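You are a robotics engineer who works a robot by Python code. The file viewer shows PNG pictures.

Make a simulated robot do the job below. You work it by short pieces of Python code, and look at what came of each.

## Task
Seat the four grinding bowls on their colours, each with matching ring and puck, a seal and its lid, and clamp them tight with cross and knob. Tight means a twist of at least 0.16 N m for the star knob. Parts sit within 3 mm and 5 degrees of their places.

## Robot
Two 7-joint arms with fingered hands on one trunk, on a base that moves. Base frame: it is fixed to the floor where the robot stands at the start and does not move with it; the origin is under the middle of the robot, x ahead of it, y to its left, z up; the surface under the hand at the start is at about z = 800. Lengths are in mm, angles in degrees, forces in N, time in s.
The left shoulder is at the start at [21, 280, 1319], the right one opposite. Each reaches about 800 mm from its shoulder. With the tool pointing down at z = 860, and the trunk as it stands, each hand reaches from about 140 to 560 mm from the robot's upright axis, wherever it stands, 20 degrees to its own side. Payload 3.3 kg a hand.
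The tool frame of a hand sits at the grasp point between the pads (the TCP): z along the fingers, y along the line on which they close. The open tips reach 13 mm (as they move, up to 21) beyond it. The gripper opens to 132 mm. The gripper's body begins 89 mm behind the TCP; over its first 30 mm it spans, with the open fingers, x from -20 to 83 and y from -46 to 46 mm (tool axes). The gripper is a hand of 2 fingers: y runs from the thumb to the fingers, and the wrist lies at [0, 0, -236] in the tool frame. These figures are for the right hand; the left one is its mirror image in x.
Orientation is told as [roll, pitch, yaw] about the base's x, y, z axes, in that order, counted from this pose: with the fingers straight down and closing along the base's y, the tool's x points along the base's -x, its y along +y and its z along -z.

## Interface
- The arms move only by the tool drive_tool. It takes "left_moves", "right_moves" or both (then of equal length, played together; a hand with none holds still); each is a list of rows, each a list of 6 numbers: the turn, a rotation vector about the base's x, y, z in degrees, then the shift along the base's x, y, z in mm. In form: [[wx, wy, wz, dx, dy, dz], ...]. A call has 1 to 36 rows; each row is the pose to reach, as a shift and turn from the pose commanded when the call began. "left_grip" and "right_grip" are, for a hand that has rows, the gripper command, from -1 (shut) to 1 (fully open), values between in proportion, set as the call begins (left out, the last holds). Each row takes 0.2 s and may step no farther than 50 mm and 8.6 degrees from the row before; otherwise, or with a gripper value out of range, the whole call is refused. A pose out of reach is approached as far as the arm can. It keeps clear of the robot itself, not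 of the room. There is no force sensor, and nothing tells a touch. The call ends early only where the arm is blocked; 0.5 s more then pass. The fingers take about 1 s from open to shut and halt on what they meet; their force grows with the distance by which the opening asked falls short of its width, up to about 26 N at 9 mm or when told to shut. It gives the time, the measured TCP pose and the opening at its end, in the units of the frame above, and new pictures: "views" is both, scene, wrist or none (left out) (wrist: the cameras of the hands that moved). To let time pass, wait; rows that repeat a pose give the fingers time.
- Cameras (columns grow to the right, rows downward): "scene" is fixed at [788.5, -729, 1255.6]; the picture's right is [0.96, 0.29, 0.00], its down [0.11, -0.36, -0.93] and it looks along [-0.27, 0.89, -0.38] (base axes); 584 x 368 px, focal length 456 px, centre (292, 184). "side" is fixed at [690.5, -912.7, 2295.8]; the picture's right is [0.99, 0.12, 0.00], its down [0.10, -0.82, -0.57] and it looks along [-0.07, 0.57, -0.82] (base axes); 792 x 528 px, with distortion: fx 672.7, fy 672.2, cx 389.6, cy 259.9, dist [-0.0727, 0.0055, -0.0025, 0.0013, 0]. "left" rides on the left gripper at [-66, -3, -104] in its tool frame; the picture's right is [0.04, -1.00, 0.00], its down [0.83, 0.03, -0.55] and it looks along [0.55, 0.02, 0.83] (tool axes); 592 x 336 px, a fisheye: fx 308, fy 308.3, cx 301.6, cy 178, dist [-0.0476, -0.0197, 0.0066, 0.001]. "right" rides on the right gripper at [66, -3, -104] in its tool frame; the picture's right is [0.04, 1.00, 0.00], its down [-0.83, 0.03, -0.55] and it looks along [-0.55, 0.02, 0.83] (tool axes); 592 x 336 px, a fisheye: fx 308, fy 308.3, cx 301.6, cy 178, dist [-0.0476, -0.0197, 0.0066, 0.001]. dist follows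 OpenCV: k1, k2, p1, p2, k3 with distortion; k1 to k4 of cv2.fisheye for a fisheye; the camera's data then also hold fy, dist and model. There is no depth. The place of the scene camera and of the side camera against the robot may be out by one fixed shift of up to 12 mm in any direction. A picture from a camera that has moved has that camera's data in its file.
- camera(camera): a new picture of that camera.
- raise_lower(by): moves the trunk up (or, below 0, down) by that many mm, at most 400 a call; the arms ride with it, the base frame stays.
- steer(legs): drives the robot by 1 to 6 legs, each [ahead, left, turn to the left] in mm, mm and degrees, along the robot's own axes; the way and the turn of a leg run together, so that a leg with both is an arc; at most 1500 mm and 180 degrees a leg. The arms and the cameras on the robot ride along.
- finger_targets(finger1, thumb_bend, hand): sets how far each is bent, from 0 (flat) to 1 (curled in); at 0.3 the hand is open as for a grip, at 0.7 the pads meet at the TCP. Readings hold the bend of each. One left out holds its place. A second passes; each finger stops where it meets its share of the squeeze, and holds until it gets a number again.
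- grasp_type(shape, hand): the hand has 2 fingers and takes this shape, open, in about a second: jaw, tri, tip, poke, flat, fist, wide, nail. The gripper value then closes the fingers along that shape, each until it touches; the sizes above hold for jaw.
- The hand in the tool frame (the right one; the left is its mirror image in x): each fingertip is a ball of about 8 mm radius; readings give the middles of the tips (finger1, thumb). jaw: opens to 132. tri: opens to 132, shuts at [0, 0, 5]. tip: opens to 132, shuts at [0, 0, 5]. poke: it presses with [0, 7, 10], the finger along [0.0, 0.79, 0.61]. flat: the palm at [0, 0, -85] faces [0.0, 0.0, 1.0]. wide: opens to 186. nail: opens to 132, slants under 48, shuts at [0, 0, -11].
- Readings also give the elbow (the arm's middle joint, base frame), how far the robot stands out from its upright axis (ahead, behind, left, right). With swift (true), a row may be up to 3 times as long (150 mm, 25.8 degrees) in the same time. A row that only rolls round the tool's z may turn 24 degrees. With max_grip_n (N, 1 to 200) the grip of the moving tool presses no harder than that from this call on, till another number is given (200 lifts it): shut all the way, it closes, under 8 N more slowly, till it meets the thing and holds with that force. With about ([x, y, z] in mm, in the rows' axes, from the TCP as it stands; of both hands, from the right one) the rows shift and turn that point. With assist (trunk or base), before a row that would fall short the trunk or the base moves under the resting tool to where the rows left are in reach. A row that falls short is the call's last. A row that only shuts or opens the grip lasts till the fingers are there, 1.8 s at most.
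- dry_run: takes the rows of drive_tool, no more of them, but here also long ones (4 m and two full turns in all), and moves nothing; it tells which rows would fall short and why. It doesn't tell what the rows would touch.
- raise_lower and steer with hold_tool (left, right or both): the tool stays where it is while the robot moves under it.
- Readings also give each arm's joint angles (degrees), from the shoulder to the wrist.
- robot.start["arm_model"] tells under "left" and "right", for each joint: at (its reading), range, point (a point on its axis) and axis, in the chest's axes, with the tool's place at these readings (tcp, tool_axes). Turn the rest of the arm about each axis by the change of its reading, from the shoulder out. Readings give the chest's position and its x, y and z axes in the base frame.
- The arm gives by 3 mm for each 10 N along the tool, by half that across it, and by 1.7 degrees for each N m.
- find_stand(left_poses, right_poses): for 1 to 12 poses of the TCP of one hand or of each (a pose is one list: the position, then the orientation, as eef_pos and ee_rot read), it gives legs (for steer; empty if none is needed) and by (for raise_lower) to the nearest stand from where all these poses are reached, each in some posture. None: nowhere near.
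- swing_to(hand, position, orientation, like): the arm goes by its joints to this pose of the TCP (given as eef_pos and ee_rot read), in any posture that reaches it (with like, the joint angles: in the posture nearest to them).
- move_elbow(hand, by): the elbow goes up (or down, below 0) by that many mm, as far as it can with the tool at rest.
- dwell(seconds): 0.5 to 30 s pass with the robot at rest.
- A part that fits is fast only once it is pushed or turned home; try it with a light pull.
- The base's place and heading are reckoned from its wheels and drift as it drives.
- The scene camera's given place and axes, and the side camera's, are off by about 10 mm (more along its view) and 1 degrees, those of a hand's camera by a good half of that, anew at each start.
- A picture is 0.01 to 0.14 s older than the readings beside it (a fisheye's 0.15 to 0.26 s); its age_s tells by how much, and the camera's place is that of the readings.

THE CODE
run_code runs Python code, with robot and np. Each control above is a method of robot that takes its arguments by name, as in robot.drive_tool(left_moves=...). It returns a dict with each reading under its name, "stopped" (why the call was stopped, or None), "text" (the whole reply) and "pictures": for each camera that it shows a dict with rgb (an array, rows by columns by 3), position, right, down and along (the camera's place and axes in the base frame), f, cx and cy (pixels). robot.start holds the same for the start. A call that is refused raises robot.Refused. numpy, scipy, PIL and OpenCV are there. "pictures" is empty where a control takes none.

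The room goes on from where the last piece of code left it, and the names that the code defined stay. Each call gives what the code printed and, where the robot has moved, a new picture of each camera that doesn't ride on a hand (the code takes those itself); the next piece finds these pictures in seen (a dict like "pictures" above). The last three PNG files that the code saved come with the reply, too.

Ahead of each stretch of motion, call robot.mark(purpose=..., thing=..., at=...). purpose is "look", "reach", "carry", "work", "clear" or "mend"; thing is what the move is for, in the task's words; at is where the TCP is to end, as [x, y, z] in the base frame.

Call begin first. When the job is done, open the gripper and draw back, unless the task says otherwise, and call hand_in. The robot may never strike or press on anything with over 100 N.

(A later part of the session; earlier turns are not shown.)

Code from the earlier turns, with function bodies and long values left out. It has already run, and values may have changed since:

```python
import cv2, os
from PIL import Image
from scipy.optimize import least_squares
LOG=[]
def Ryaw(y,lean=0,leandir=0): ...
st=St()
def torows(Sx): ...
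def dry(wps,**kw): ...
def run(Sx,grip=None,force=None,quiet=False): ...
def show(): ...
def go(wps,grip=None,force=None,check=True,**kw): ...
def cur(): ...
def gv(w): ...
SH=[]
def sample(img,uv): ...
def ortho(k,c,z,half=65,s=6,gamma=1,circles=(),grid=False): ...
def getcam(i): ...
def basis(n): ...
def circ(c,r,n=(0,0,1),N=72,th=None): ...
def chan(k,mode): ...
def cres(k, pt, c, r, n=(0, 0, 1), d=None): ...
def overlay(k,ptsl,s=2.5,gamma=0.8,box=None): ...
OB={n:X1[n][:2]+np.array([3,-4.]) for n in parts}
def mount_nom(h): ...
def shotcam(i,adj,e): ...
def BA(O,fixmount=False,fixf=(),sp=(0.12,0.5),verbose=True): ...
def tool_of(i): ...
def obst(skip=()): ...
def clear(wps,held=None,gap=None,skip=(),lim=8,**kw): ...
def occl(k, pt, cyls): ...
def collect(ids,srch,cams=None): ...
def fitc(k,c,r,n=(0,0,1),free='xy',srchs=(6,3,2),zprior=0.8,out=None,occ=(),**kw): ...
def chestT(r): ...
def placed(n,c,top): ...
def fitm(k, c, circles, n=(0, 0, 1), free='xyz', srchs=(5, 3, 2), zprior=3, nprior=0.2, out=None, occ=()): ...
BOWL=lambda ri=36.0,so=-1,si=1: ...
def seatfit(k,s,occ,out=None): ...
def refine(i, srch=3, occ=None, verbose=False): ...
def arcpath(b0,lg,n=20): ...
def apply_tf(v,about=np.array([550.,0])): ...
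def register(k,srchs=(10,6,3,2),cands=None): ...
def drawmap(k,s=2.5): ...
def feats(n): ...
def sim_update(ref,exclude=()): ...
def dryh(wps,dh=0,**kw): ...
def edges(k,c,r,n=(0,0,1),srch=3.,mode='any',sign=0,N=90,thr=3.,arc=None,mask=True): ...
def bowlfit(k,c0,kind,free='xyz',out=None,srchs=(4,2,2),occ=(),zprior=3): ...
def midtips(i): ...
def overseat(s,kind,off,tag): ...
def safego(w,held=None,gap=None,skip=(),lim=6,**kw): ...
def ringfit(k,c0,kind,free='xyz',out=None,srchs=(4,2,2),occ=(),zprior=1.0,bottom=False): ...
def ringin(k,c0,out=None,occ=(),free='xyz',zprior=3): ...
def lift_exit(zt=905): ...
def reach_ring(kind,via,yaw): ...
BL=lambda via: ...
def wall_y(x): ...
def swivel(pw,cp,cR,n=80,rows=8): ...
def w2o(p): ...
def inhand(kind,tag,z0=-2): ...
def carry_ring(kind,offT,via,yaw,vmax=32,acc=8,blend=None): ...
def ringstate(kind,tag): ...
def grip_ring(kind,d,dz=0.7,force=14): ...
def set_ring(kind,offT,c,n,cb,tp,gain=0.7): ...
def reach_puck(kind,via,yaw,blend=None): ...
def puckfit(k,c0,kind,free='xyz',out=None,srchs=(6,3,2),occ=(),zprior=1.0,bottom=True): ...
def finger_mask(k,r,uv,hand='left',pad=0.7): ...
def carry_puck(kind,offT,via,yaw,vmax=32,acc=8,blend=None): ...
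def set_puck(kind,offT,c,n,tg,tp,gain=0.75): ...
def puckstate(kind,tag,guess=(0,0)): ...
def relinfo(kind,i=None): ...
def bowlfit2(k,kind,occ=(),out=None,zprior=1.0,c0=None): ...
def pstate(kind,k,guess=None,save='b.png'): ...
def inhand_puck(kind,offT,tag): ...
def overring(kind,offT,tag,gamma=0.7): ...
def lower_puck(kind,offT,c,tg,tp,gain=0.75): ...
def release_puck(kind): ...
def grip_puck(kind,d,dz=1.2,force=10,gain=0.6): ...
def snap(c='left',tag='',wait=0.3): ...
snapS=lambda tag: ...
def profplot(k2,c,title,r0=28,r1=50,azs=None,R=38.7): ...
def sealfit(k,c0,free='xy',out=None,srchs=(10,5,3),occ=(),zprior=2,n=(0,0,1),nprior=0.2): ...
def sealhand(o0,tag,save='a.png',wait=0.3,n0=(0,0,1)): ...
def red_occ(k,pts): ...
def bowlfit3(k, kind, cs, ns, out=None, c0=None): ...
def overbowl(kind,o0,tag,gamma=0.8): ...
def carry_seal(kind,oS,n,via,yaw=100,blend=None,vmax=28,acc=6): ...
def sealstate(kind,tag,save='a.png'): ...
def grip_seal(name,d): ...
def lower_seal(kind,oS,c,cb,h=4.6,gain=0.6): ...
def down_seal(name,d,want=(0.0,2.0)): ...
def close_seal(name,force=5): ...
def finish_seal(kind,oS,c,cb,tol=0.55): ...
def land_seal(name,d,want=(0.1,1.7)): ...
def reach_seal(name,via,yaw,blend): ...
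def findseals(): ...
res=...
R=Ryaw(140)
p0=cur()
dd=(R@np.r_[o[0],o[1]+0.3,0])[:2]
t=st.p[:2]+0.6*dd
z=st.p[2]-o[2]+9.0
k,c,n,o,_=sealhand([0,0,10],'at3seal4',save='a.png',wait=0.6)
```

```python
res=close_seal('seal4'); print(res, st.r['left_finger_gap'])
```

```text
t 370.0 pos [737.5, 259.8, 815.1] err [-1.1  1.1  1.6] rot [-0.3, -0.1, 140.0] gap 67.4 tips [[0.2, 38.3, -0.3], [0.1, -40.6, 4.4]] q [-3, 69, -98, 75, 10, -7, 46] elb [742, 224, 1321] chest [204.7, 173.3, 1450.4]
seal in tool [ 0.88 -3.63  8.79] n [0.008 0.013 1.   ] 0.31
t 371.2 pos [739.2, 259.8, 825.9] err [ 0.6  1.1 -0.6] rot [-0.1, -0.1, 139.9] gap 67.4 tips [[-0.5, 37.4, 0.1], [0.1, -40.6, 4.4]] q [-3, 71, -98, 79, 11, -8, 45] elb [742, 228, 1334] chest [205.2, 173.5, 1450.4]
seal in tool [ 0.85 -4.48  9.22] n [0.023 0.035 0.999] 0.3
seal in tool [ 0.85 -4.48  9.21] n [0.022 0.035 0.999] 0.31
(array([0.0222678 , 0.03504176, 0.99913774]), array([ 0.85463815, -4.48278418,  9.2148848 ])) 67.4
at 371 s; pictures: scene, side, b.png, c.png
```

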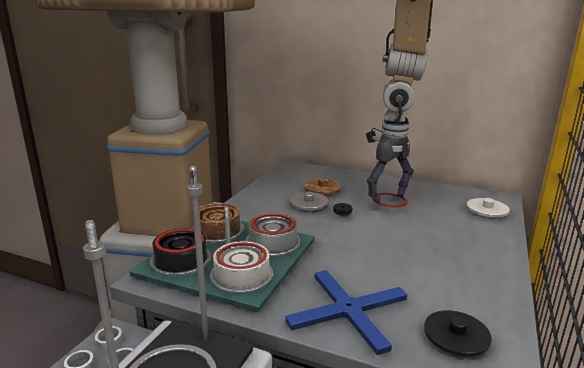

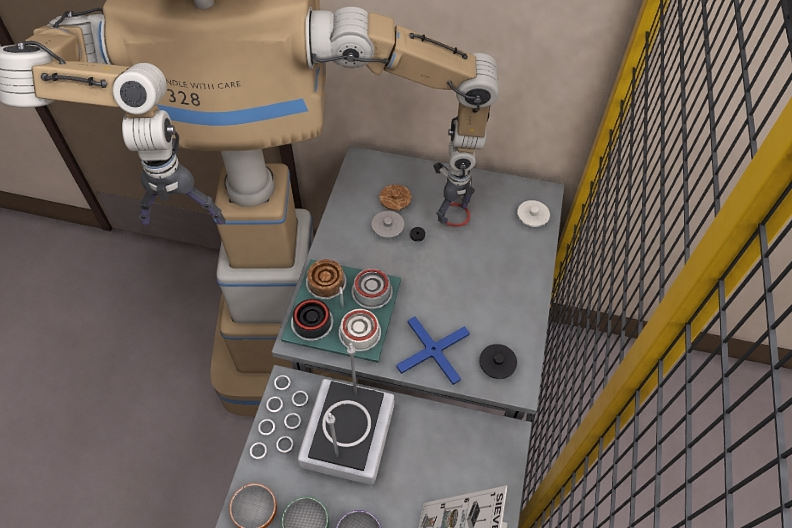

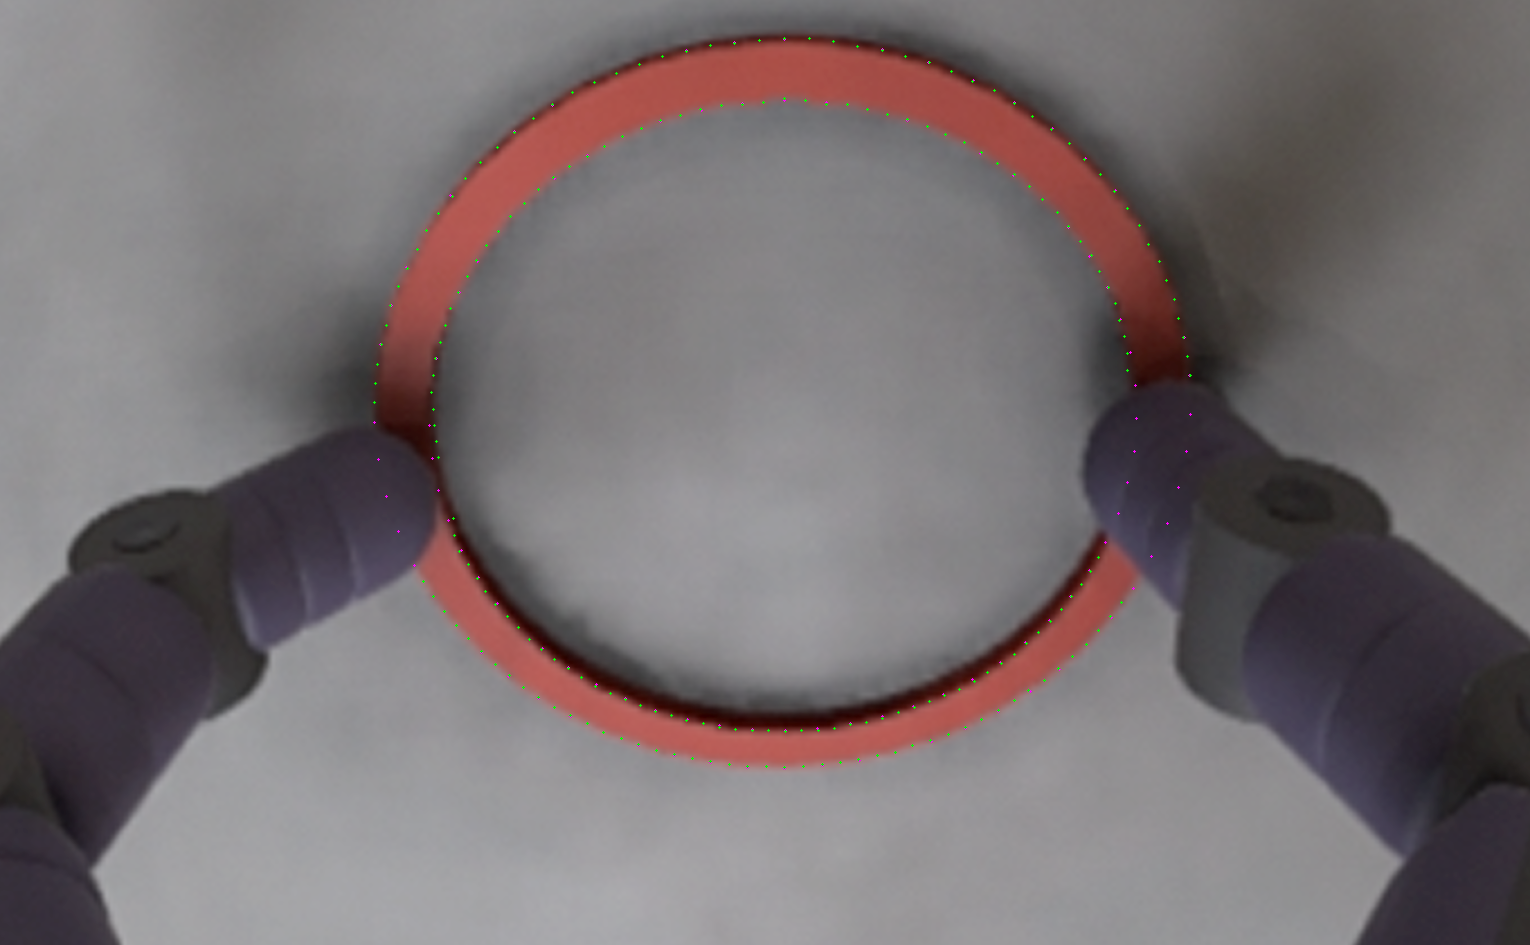

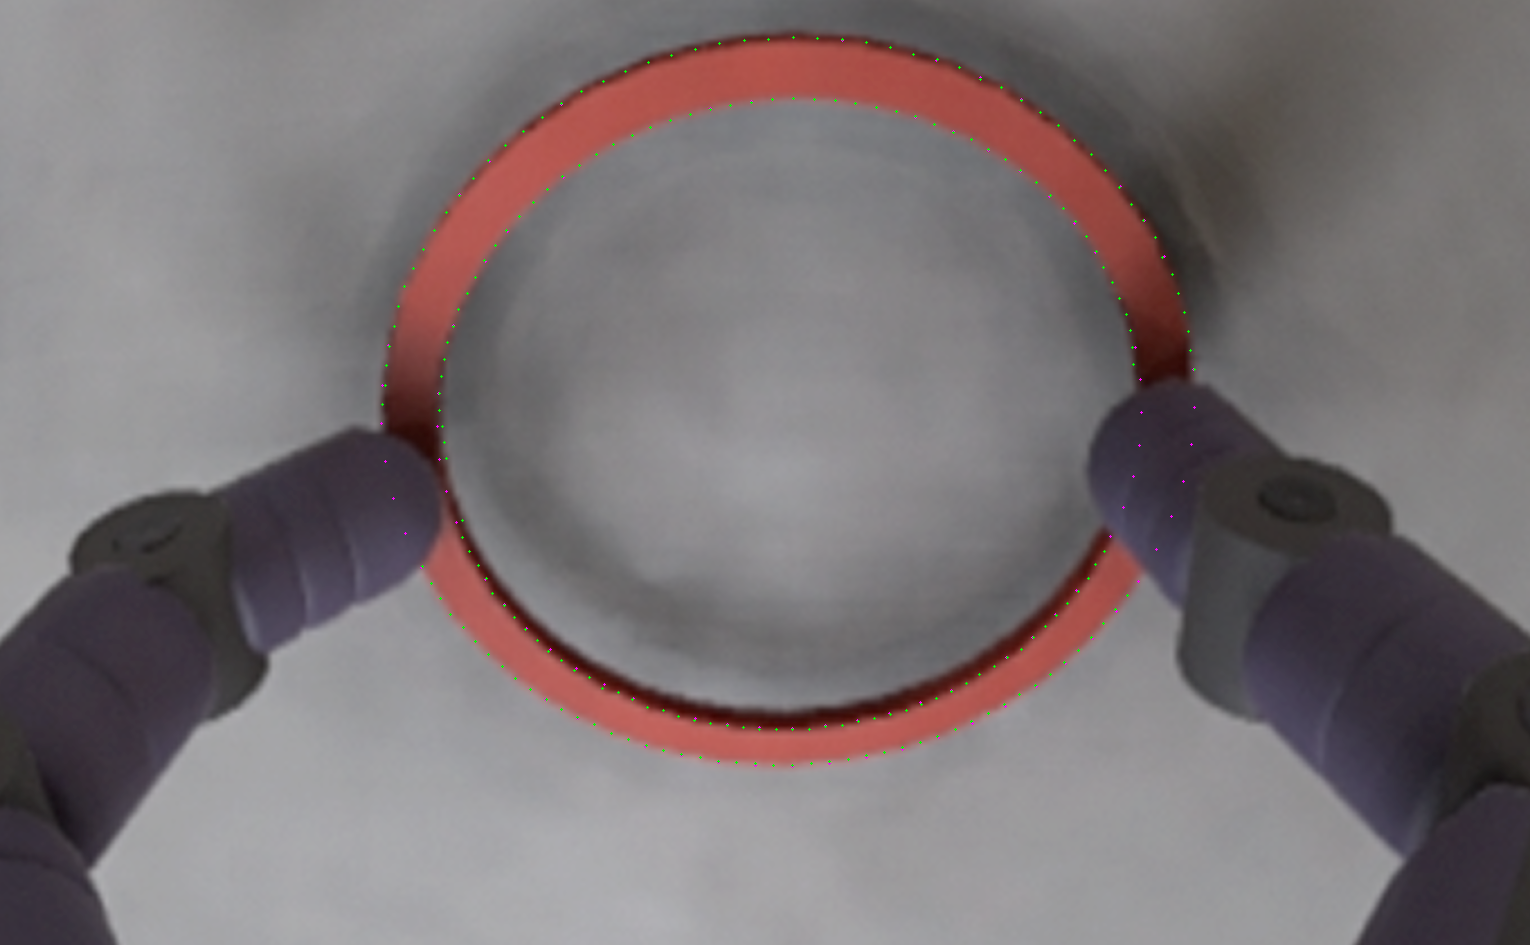

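```python
n,oS=res
robot.mark(purpose='carry',thing='seal',at=[*OB['bowlA_p'],872])
w=[(735,140,827,140)]
safego(w,held=(43,15.5),vmax=11,acc=2.5,blend=50,vend=6,lim=3)
if st.r['left_finger_gap']>60:
    via=[(700,88,852,140),(640,32,886,140),(540,2,890,140)]
    k,c,n,oS,cb=carry_seal('A',oS,n,via,yaw=140,blend=[30,40,50,12],vmax=19,acc=3.5)
    print(st.r['left_finger_gap'],c,cb,oS,n)
```

```text
t 374.3 pos [737.2, 140.6, 828.8] err [2.2 0.6 1.8] rot [-0.1, -0.1, 140.0] gap 67.4 tips [[-0.5, 37.4, 0.1], [0.1, -40.6, 4.4]] q [15, 70, -94, 80, -12, -10, 47] elb [747, 183, 1331] chest [204.4, 172.2, 1451.6]
t 379.7 pos [413.3, -2.3, 877.0] err [ 1.2 -0.1  0.5] rot [-2.1, -0.1, 139.9] gap 67.3 tips [[-0.5, 37.4, 0.1], [0.1, -40.6, 4.4]] q [36, 26, -87, 95, -70, -48, 102] elb [603, 37, 1232] chest [202.6, 171.4, 1452.2]
seal in tool [ 0.73 -4.45  9.23] n [0.013 0.007 1.   ] 0.27
bowl [416.4   1.2 856.9] 122 0.29 bowl-seal [ 0.35  0.   -9.92] tp-bowl [-4.  -3.2 19. ]
67.3 [416.06173383   1.17503991 866.83799408] [416.41203306   1.1784996  856.9155963 ] [ 0.73023292 -4.44617285  9.23030302] [0.01301036 0.00687764 0.99989171]
at 380 s; pictures: scene, side, a.png
```

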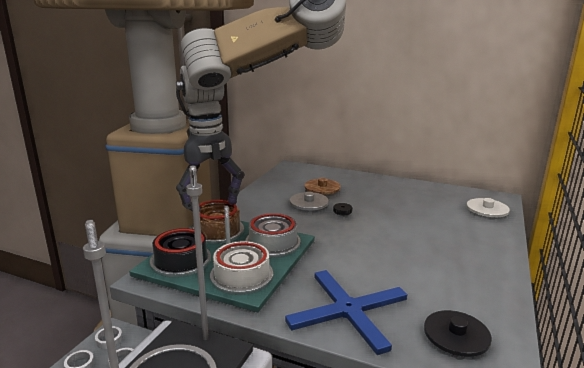

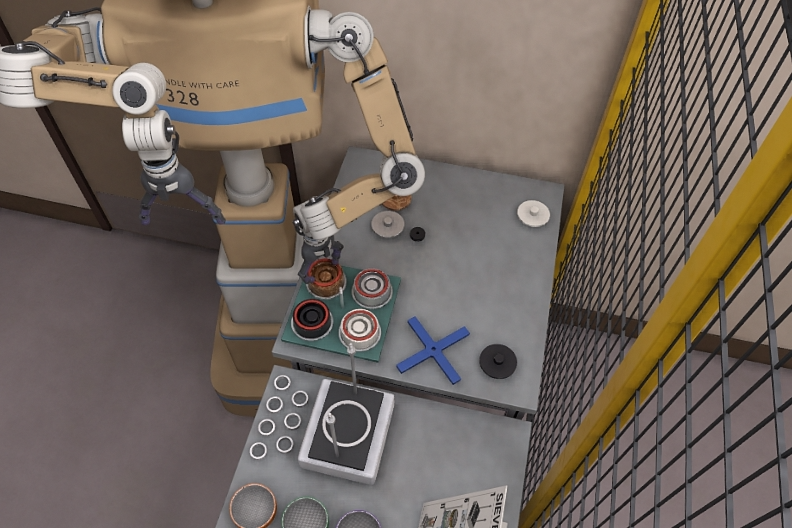

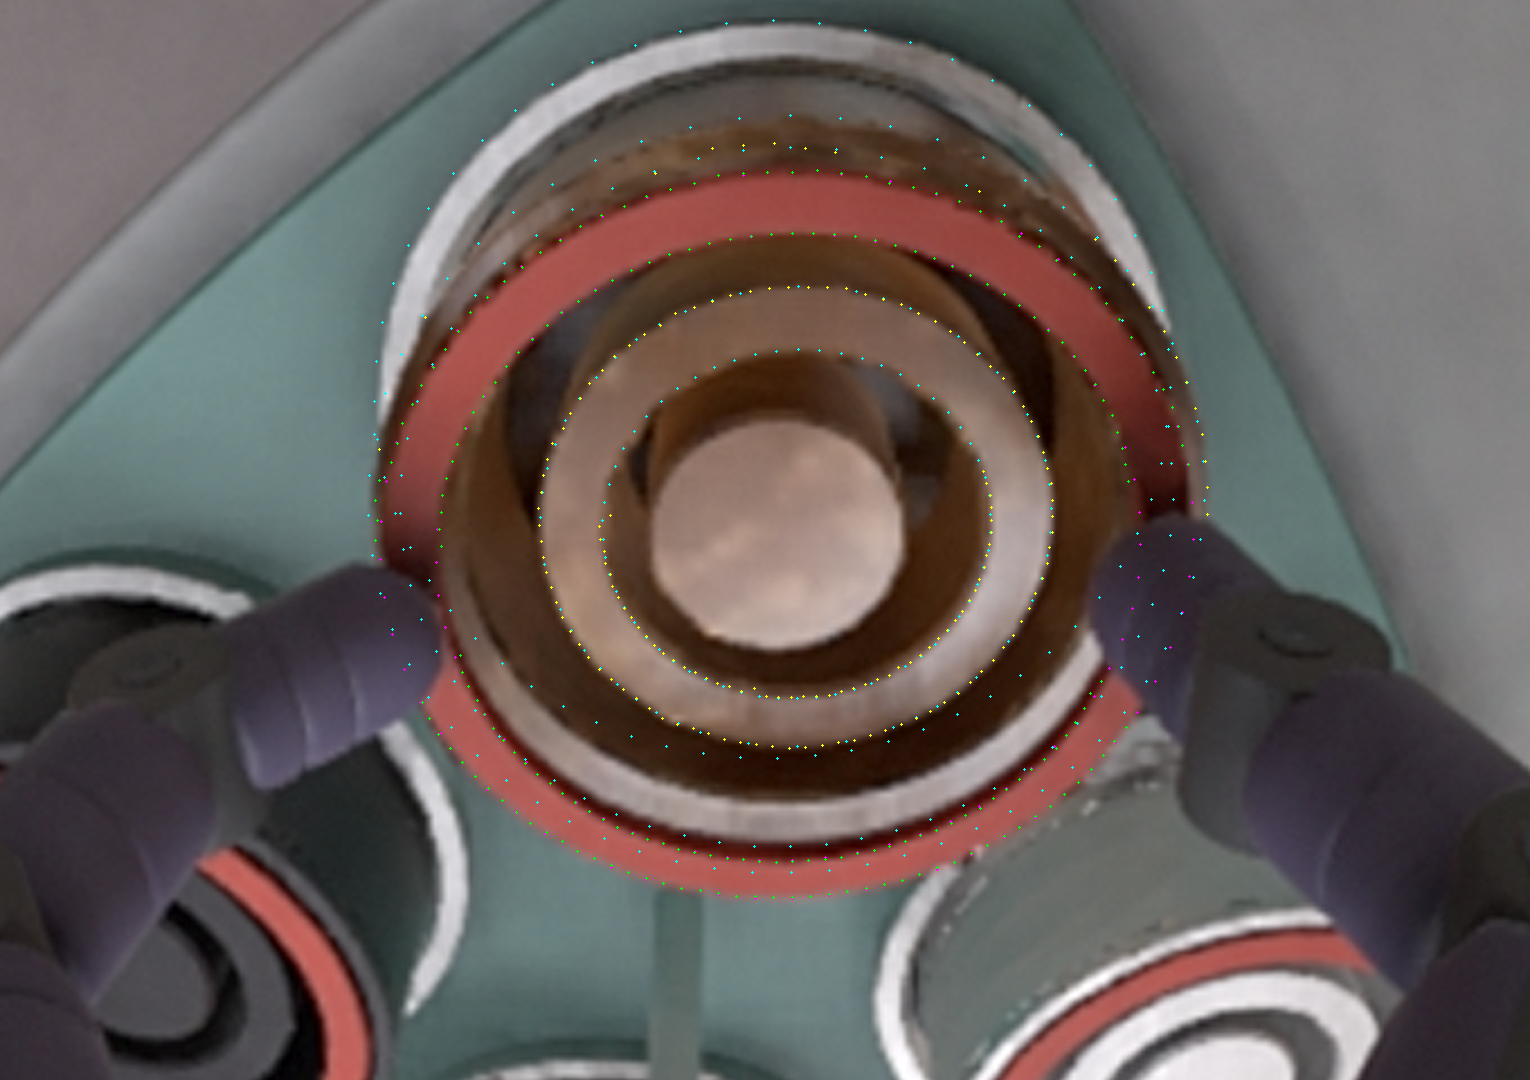

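```python
k,c,n,oS,cb=lower_seal('A',oS,c,cb,h=3.6)
print(st.r['left_finger_gap'])
```

```text
t 380.6 pos [411.7, -2.2, 870.2] err [-0.6 -0.   0.1] rot [-2.1, -0.1, 139.9] gap 67.3 tips [[-0.5, 37.4, 0.1], [0.1, -40.6, 4.4]] q [35, 26, -87, 94, -68, -48, 101] elb [604, 37, 1233] chest [202.5, 171.3, 1452.2]
seal in tool [ 0.75 -4.44  9.17] n [0.01  0.007 1.   ] 0.23
bowl [414.4   1.  857.1] 132 0.27 bowl-seal [-0.95 -0.8  -3.88] tp-bowl [-2.7 -2.4 12.9]
67.3
at 381 s; pictures: scene, side, a.png
```

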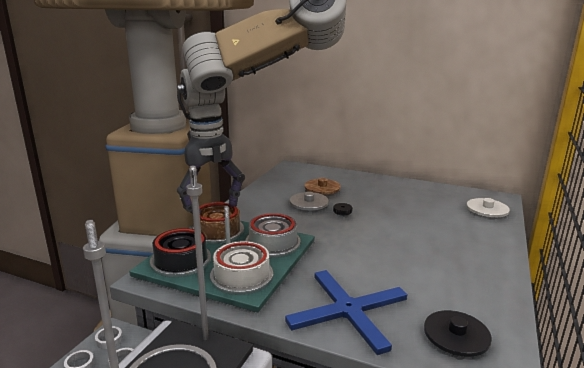

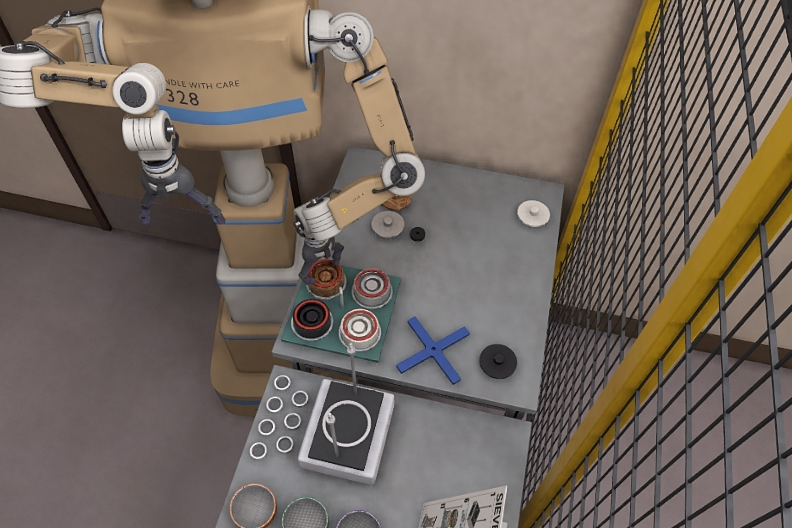

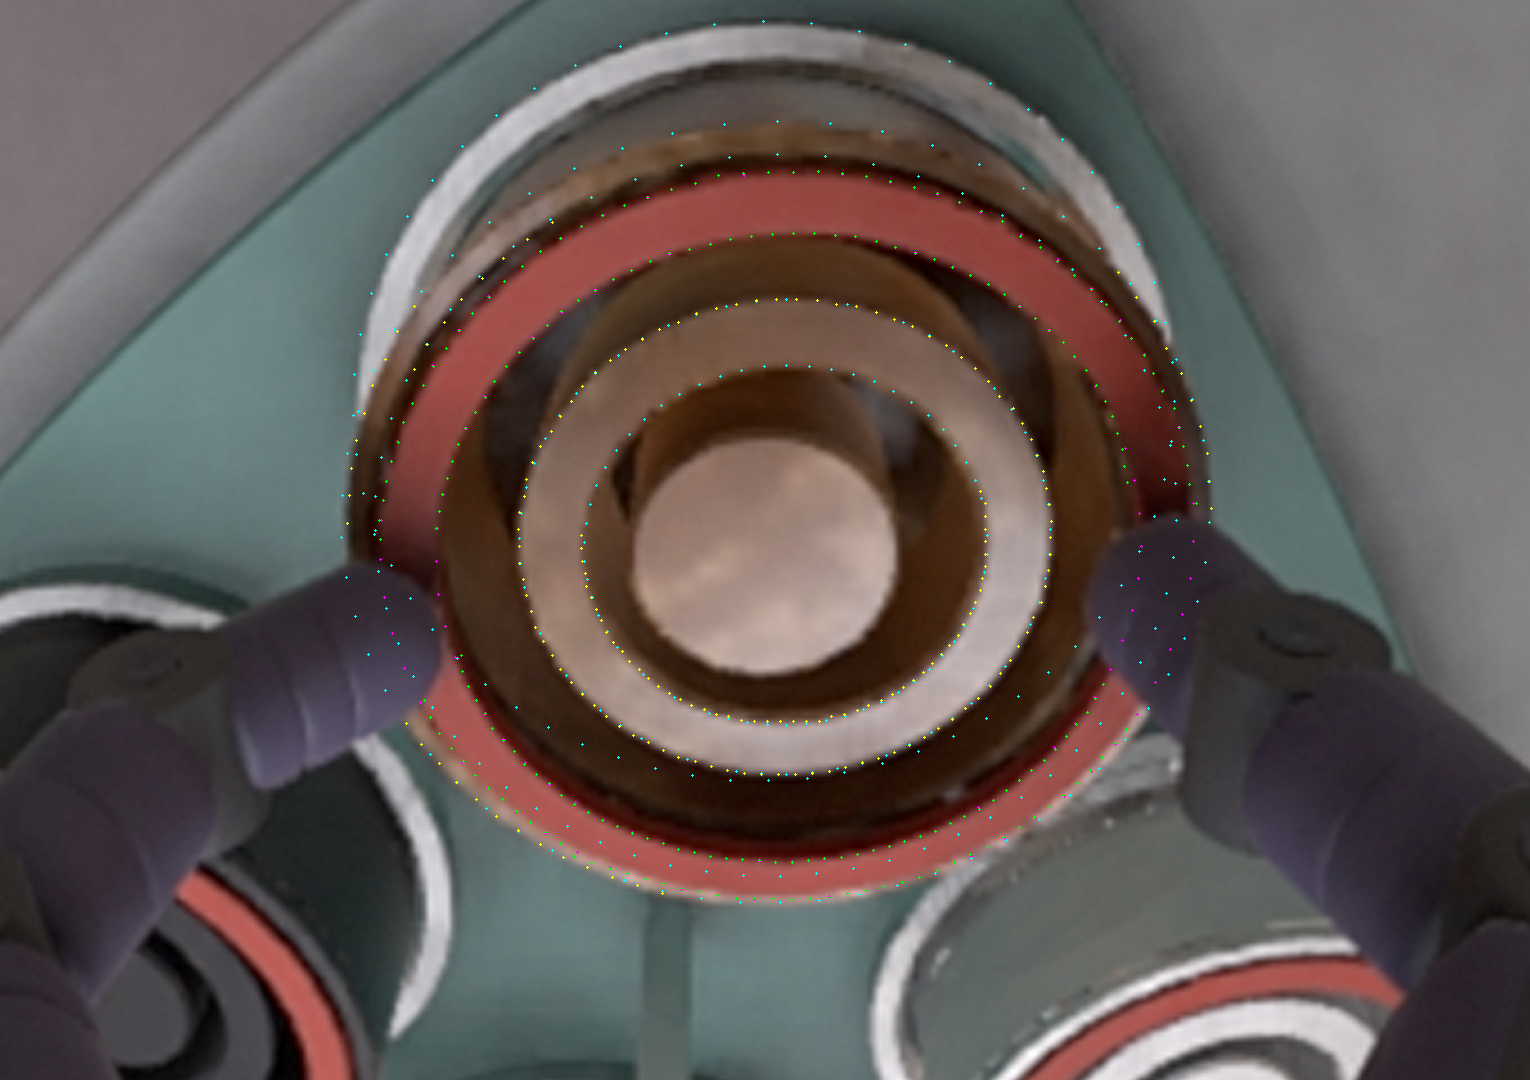

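```python
rr=finish_seal('A',oS,c,cb,tol=0.7)
```

```text
t 381.1 pos [411.2, -2.5, 869.9] err [-0.3  0.3  0.3] rot [-2.1, -0.1, 139.9] gap 67.3 tips [[-0.5, 37.4, 0.1], [0.1, -40.6, 4.4]] q [35, 26, -87, 94, -68, -48, 101] elb [604, 37, 1233] chest [202.6, 171.4, 1452.2]
seal in tool [ 0.75 -4.46  9.15] n [0.012 0.005 1.   ] 0.28
bowl [414.3   0.8 857.6] 147 0.26 bowl-seal [-0.54 -0.71 -3.11] tp-bowl [-3.1 -2.5 12.1]
t 381.5 pos [410.5, -2.9, 870.3] err [-0.5  0.5  0.7] rot [-2.1, -0.2, 139.9] gap 67.3 tips [[-0.5, 37.4, 0.1], [-0.1, -41.5, 4.1]] q [35, 26, -87, 94, -68, -48, 100] elb [599, 39, 1230] chest [202.6, 171.4, 1452.2]
seal in tool [ 0.79 -4.45  9.28] n [0.011 0.009 1.   ] 0.3
bowl [413.6  -0.9 857.7] 144 0.28 bowl-seal [-0.19 -0.49 -2.46] tp-bowl [-3.5 -2.7 11.6]
t 382.7 pos [410.3, -2.9, 869.9] err [-0.7  0.5  0.3] rot [-2.2, -0.6, 139.9] gap 80.8 tips [[0.9, 49.1, 6.8], [0.1, -47.9, 5.2]] q [36, 26, -87, 93, -68, -48, 100] elb [601, 38, 1232] chest [202.5, 171.1, 1452.2]
seal-bowl [ 0.09 -0.05  0.54] n [-0.002 -0.002  1.   ] 0.26 bowl [414.3   1.1 859.8] 148 0.3
at 383 s; pictures: scene, side, a.png, b.png
```

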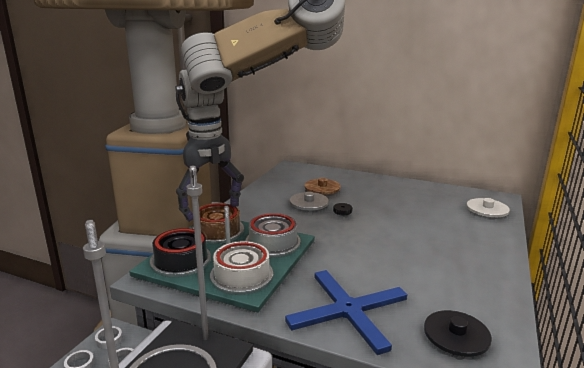

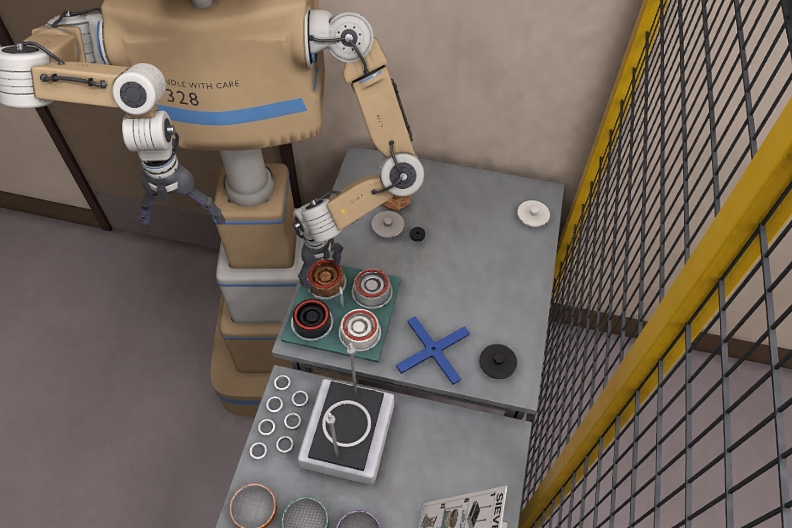

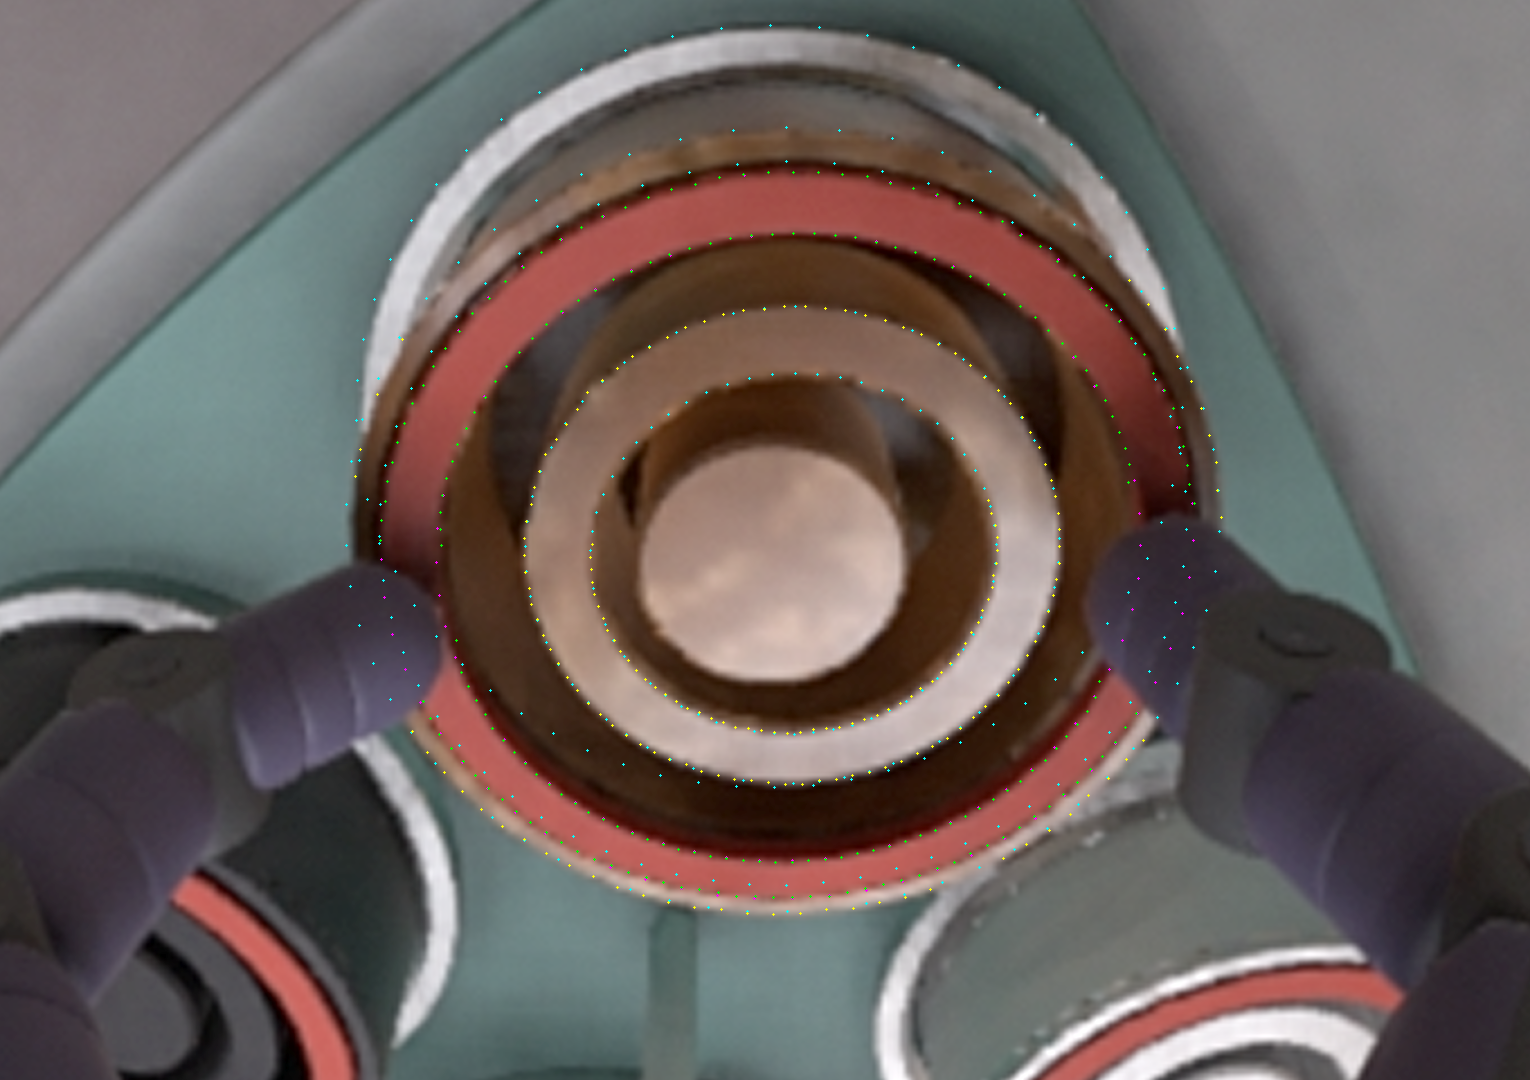

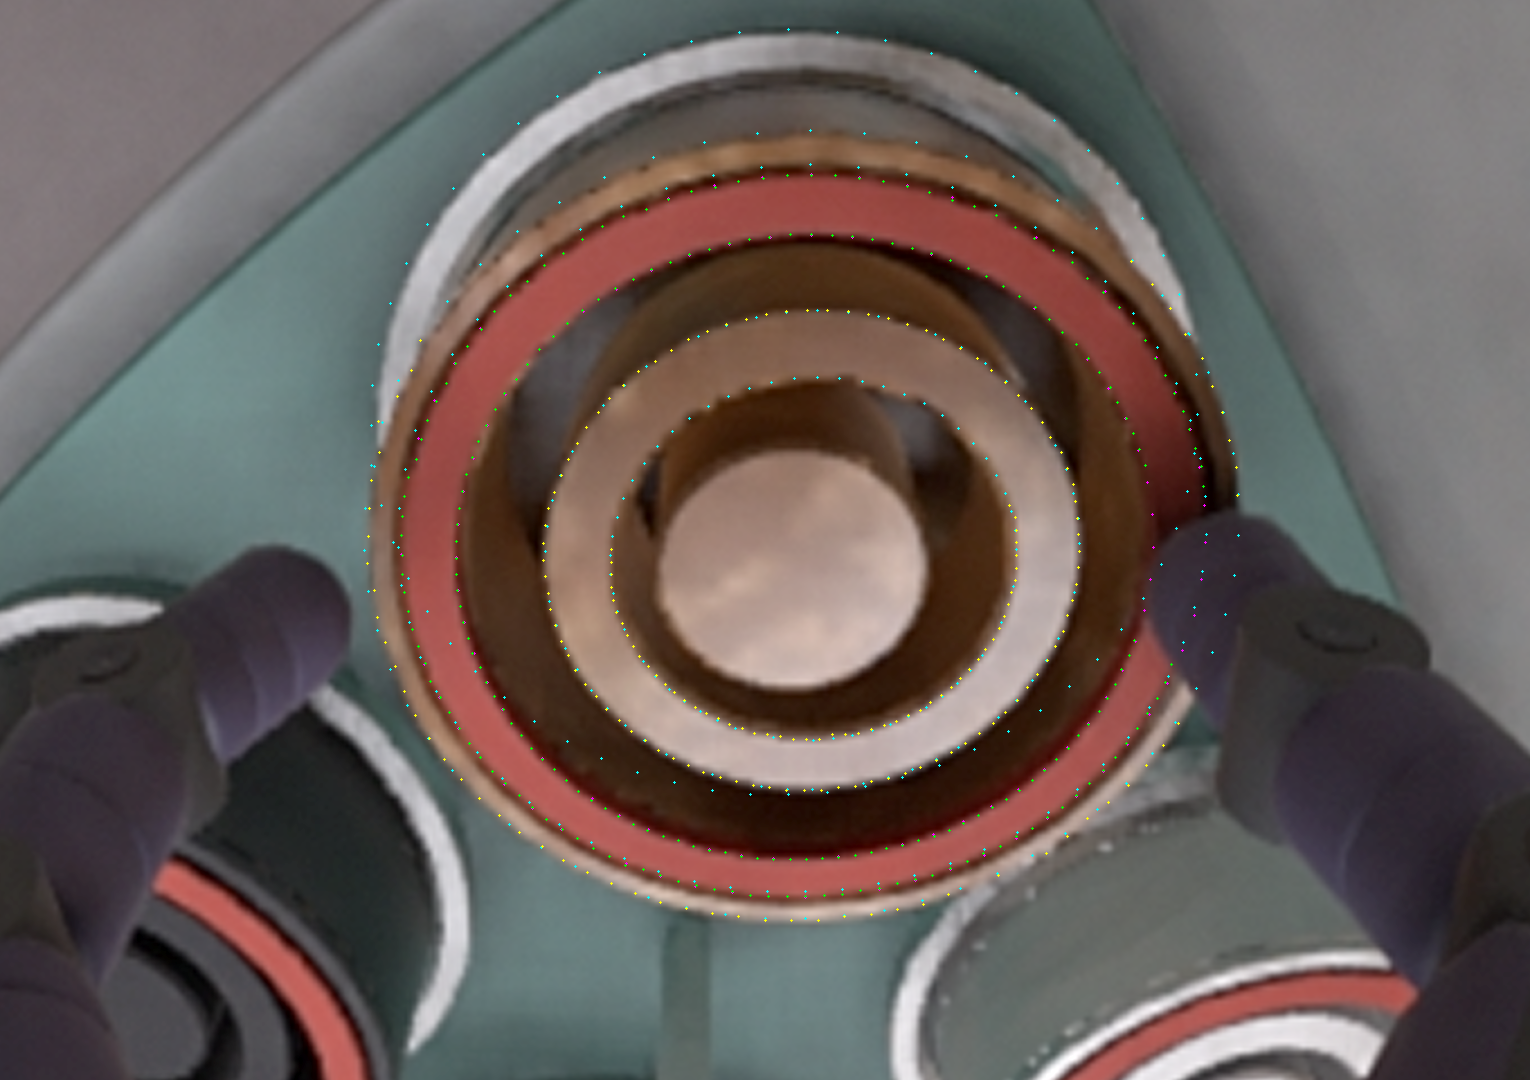

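```python
stand0=SH[-1]['stand']; print(stand0)
def views(name,z=815,R=50,minpx=25):
    L=[]
    for i,s in enumerate(SH):
        if s['c']!='left' or not np.allclose(s['stand'],stand0,atol=2): continue
        k=getcam(i); P=circ([*OB[name],z],R,N=24); v=P-k.t
        if (v@k.R[:,2] if hasattr(k,'R') else np.ones(24)).min()<0: continue
        uv=k.proj(P); ins=(uv[:,0]>5)&(uv[:,0]<587)&(uv[:,1]>3)&(uv[:,1]<333)&(np.hypot(uv[:,0]-k.cx,uv[:,1]-k.cy)<290)
        if ins.mean()<0.7: continue
        fm=finger_mask(k,s['r'],uv,'left'); vis=(ins&~fm).mean(); sz=np.ptp(uv,axis=0).max()
        L.append((vis*sz*(vis>0.6),i,round(vis,2),round(sz),round(np.degrees(np.arctan2(k.t[2]-z,np.linalg.norm(k.t[:2]-OB[name])))),s['tag']))
    return sorted(L,reverse=True)
print([a for a in dir(getcam(5)) if not a.startswith('_')])
VW={}
for nm in ['lidS','lidA','lidZ','lidN']:
    VW[nm]=views(nm); print(nm,[v[1:] for v in VW[nm][:8]])
```

```text
B
['R', 'adj', 'cx', 'cy', 'd', 'fx', 'fy', 'id', 'model', 'onz', 'p', 'proj', 'ray', 'rgb', 't']
Traceback (most recent call last):
  File "code188", line 16, in <module>
    VW[nm]=views(nm); print(nm,[v[1:] for v in VW[nm][:8]])
           ~~~~~^^^^
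  File "code188", line 5, in views
    if s['c']!='left' or not np.allclose(s['stand'],stand0,atol=2): continue
                             ~~~~~~~~~~~^^^^^^^^^^^^^^^^^^^^^^^^^^
numpy.exceptions.DTypePromotionError: The DType <class 'numpy.dtypes.StrDType'> could not be promoted by <class 'numpy.dtypes._PyFloatDType'>. This means that no common DType exists for the given inputs. For example they cannot be stored in a single array unless the dtype is `object`. The full list of DTypes is: (<class 'numpy.dtypes.StrDType'>, <class 'numpy.dtypes._PyFloatDType'>)
at 383 s; pictures: none, as the robot has not moved
```

```python
def views(name,z=815,R=50,minpx=25):
    L=[]
    for i,s in enumerate(SH):
        if s['c']!='left' or s['stand']!='B': continue
        k=getcam(i); P=circ([*OB[name],z],R,N=24)
        uv=k.proj(P); back=k.ray(uv); v=P-k.t; v/=np.linalg.norm(v,axis=1)[:,None]
        if np.sum(back/np.linalg.norm(back,axis=1)[:,None]*v,1).min()<0.99: continue
        ins=(uv[:,0]>5)&(uv[:,0]<587)&(uv[:,1]>3)&(uv[:,1]<333)&(np.hypot(uv[:,0]-k.cx,uv[:,1]-k.cy)<300)
        if ins.mean()<0.7: continue
        fm=finger_mask(k,s['r'],uv,'left'); vis=(ins&~fm).mean(); sz=np.ptp(uv,axis=0).max()
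        L.append((vis*sz*(vis>0.6),i,float(round(vis,2)),round(sz),round(np.degrees(np.arctan2(k.t[2]-z,np.linalg.norm(k.t[:2]-OB[name])))),s['tag']))
    return sorted(L,reverse=True)
VW={}; rows=[]
for nm in ['lidS','lidA','lidZ','lidN']:
    VW[nm]=views(nm); print(nm,[v[1:] for v in VW[nm][:10]])
    ims=[]; last=[]
    for v in VW[nm]:
        k=getcam(v[1])
        if any(np.linalg.norm(k.t-t)<40 for t in last): continue
        last.append(k.t); u=k.proj(np.array([[*OB[nm],815]]))[0]; h=max(v[3]*0.62,30)
        M=np.array([[200/h,0,200-u[0]*200/h],[0,200/h,150-u[1]*200/h]]); im=cv2.warpAffine(k.rgb,M,(400,300),flags=cv2.INTER_CUBIC)
        im=(255*(im/255.)**0.75).astype(np.uint8); cv2.putText(im,str(v[1]),(5,20),0,0.7,(0,255,0),2); ims.append(im)
        if len(ims)==4: break
    while len(ims)<4: ims.append(np.zeros((300,400,3),np.uint8))
    rows.append(np.hstack(ims))
Image.fromarray(np.vstack(rows)).save('a.png')
```

```text
lidS [(99, 0.83, 126, 38, 'hoverPN'), (102, 0.79, 125, 38, 'liftPN'), (59, 1.0, 97, 29, 'gripRS'), (58, 0.79, 97, 33, 'hoverRS'), (31, 0.71, 70, 21, 'gripN'), (30, 0.71, 69, 21, 'atN'), (208, 0.0, 98, 25, 'lift2seal4'), (207, 0.0, 98, 25, 'liftseal4'), (203, 0.0, 97, 26, 'hoverseal4'), (29, 0.5, 67, 26, 'hoverN')]
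lidA [(58, 0.92, 148, 49, 'hoverRS'), (59, 0.83, 158, 44, 'gripRS'), (203, 0.71, 138, 36, 'hoverseal4'), (205, 0.62, 142, 32, 'at2seal4'), (208, 0.62, 139, 35, 'lift2seal4'), (207, 0.62, 139, 35, 'liftseal4'), (29, 1.0, 67, 25, 'hoverN'), (206, 0.58, 143, 32, 'gripseal4'), (204, 0.58, 143, 32, 'atseal4')]
lidZ [(102, 0.88, 91, 30, 'liftPN'), (153, 0.67, 119, 33, 'gripseal2'), (99, 0.83, 91, 30, 'hoverPN'), (148, 0.62, 120, 32, 'atseal2'), (152, 0.62, 119, 32, 'atseal2c'), (151, 0.62, 119, 33, 'atseal2b'), (149, 0.62, 119, 32, 'gripseal2'), (154, 0.62, 118, 35, 'liftseal2'), (147, 0.62, 117, 37, 'hoverseal2'), (100, 0.71, 91, 27, 'atPN')]
lidN [(25, 1.0, 90, 49, 'B0'), (130, 1.0, 64, 34, 'Z done'), (131, 1.0, 64, 34, 'nail open'), (95, 1.0, 59, 23, 'S nudge8'), (97, 1.0, 59, 23, 'S nudge10'), (96, 1.0, 59, 23, 'S nudge9'), (72, 1.0, 58, 21, 'nudge3'), (89, 1.0, 58, 22, 'S nudge2'), (88, 1.0, 58, 22, 'S nudge check'), (87, 1.0, 58, 22, 'nudgeP')]
at 383 s; pictures: a.png
```

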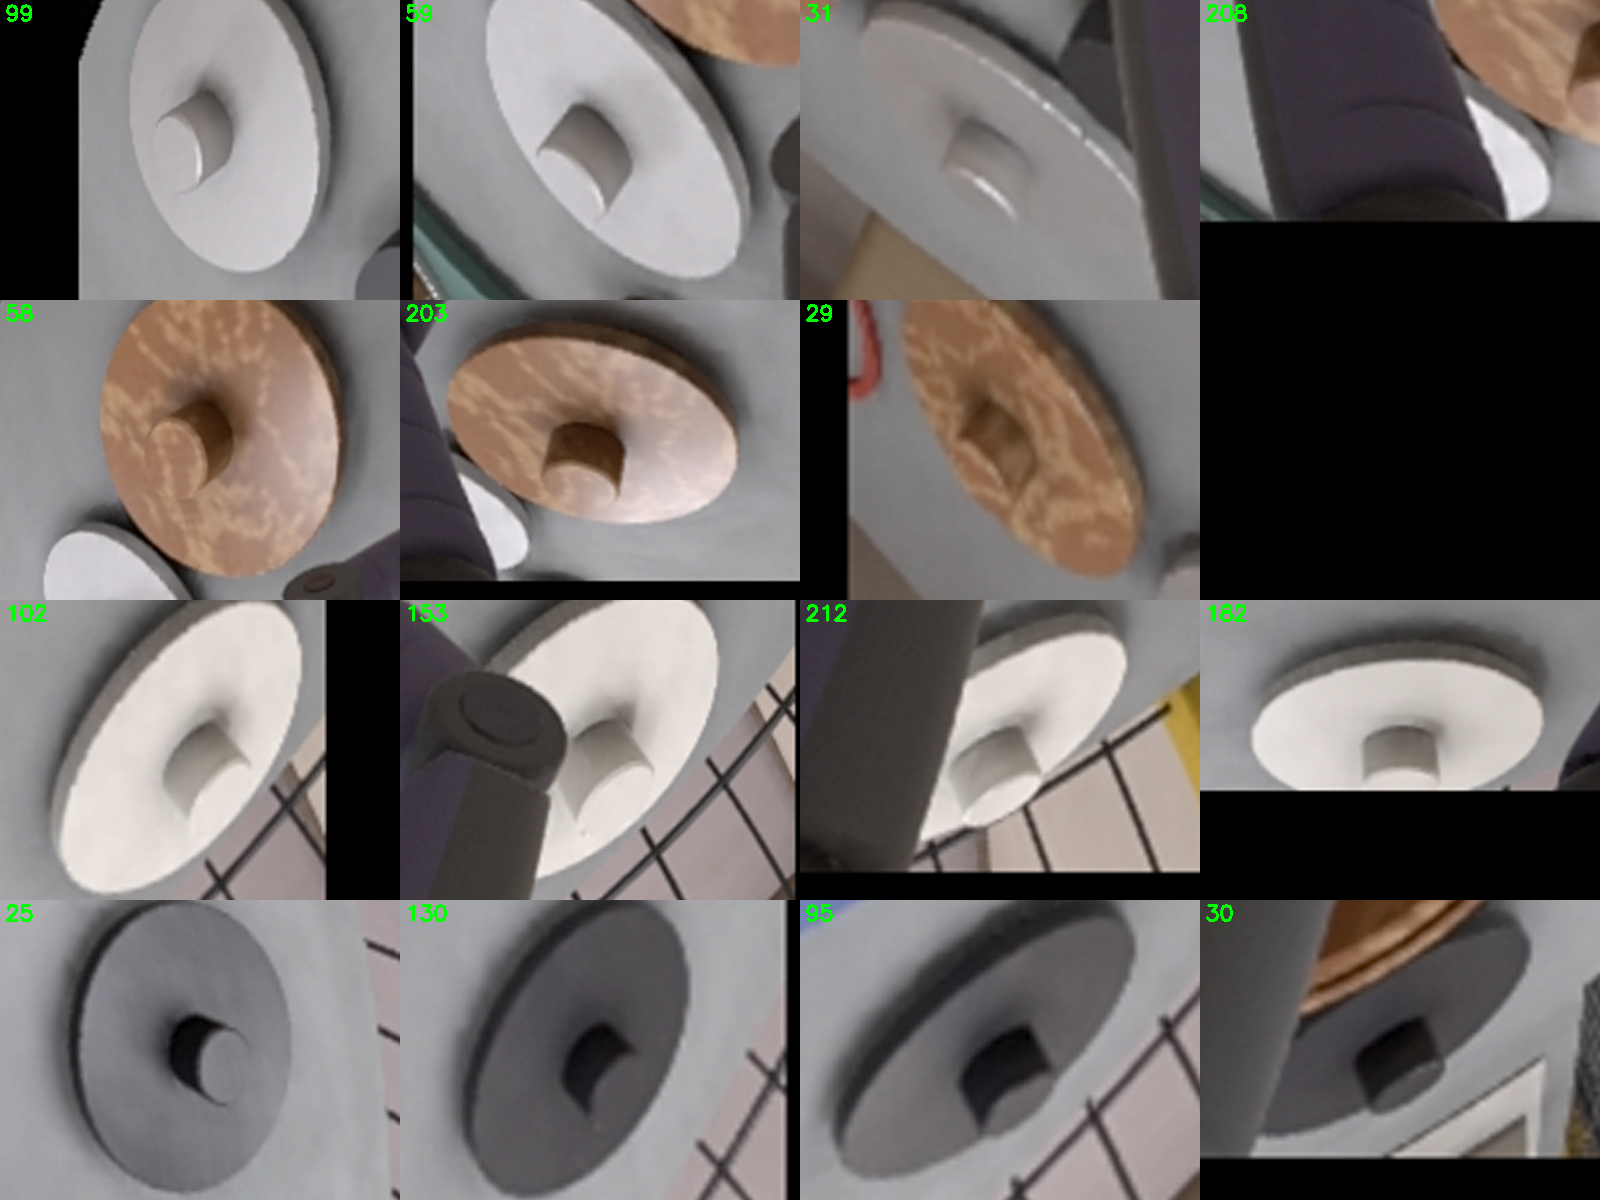

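```python
def fitfree(k,c,n,R=45.7,rh=11.,hh=16.,out=None,srchs=(8,5,3,2),freeg=False,occ=(),zprior=None):
    c=np.array(c,float); n=np.array(n,float); n=n/n[2]; g=np.array([rh,hh]); c0=c.copy()
    for s in srchs:
        nn=n/np.linalg.norm(n)
        p1=edges(k,c,R,nn,srch=s,N=120,thr=2.); p1=p1[~occl(k,p1,[((c+8*nn)[:2],g[0]+2,c[2],c[2]+g[1]+1)]+list(occ))]
        sh=min(s,3)
        p2=edges(k,c+g[1]*nn,g[0],nn,srch=sh,N=40,thr=2.); p3=edges(k,c,g[0],nn,srch=sh,N=40,thr=2.,arc=('near',0.25))
        ds=[k.ray(p) if len(p) else None for p in (p1,p2,p3)]
        def rr(x):
            m=np.r_[x[3:5],1]; m/=np.linalg.norm(m); gg=x[5:7] if freeg else g
            return np.concatenate([cres(k,p,x[:3]+dz*m,r,m,d=d) for p,d,r,dz in zip((p1,p2,p3),ds,(R,gg[0],gg[0]),(0,gg[1],0)) if len(p)])
        o=least_squares(lambda x:np.r_[rr(x)/0.3,(x[2]-c0[2])/(zprior or 10),x[3:5]/0.5,(x[5:7]-[rh,hh])/5],np.r_[c,n[:2],g],loss='cauchy'); x=o.x; c=x[:3]; n=np.r_[x[3:5],1]
        if freeg: g=x[5:7]
    nn=n/np.linalg.norm(n)
    if out is not None:
        for r,dz,p in ((R,0,p1),(g[0],g[1],p2),(g[0],0,p3)): out.append((k.proj(circ(c+dz*nn,r,nn,N=60 if r>20 else 24)),(255,0,255))); out.append((p,(0,255,0)))
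    res=np.abs(rr(x))
    return c,nn,g,round(float(np.median(res)*1.48),2),int((res<0.4).sum())
ims=[]
for nm,ids in dict(lidS=[99,59],lidA=[203,58],lidZ=[102,153],lidN=[25,130]).items():
    for i in ids:
        k=getcam(i); best=None
        for dx in (-4,0,4):
            for dy in (-4,0,4):
                out=[]
                try: r_=fitfree(k,[*(OB[nm]+[dx,dy]),813],(0,0,1),out=out,freeg=True)
                except Exception as e: continue
                if best is None or r_[4]>best[0][4]: best=(r_,out)
        r_,out=best; print(nm,i,r_[0].round(1),r_[1].round(3),r_[2].round(1),r_[3:])
        u=k.proj(r_[0][None])[0]; s=2.6; im=overlay(k,out,s=s); im=cv2.warpAffine(im,np.array([[1,0,200-u[0]*s],[0,1,200-u[1]*s]]),(400,400)); ims.append(im)
Image.fromarray(np.vstack([np.hstack(ims[:4]),np.hstack(ims[4:])])).save('a.png')
```

```text
lidS 99 [558.1 216.7 810.1] [0.008 0.002 1.   ] [11.5 15.3] (0.15, 109)
lidS 59 [557.3 213.2 813.3] [0.004 0.002 1.   ] [11.7 16.2] (0.18, 139)
lidA 203 [569.6 312.9 812.7] [-0.01   0.001  1.   ] [11.3 16.4] (0.17, 119)
lidA 58 [569.1 317.4 810.6] [-0.003  0.016  1.   ] [11.8 15.3] (0.25, 144)
lidZ 102 [963.7 292.2 815.3] [-0.008 -0.005  1.   ] [11.4 15.4] (0.14, 144)
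lidZ 153 [964.1 292.2 813.9] [-0.008  0.003  1.   ] [11.9 15.4] (0.14, 98)
lidN 25 [ 866.7 -179.2  813. ] [-0.    -0.005  1.   ] [10.9 15.2] (0.17, 146)
lidN 130 [ 866.  -182.   814.2] [-0.004 -0.005  1.   ] [10.7 14.7] (0.11, 143)
at 383 s; pictures: a.png
```

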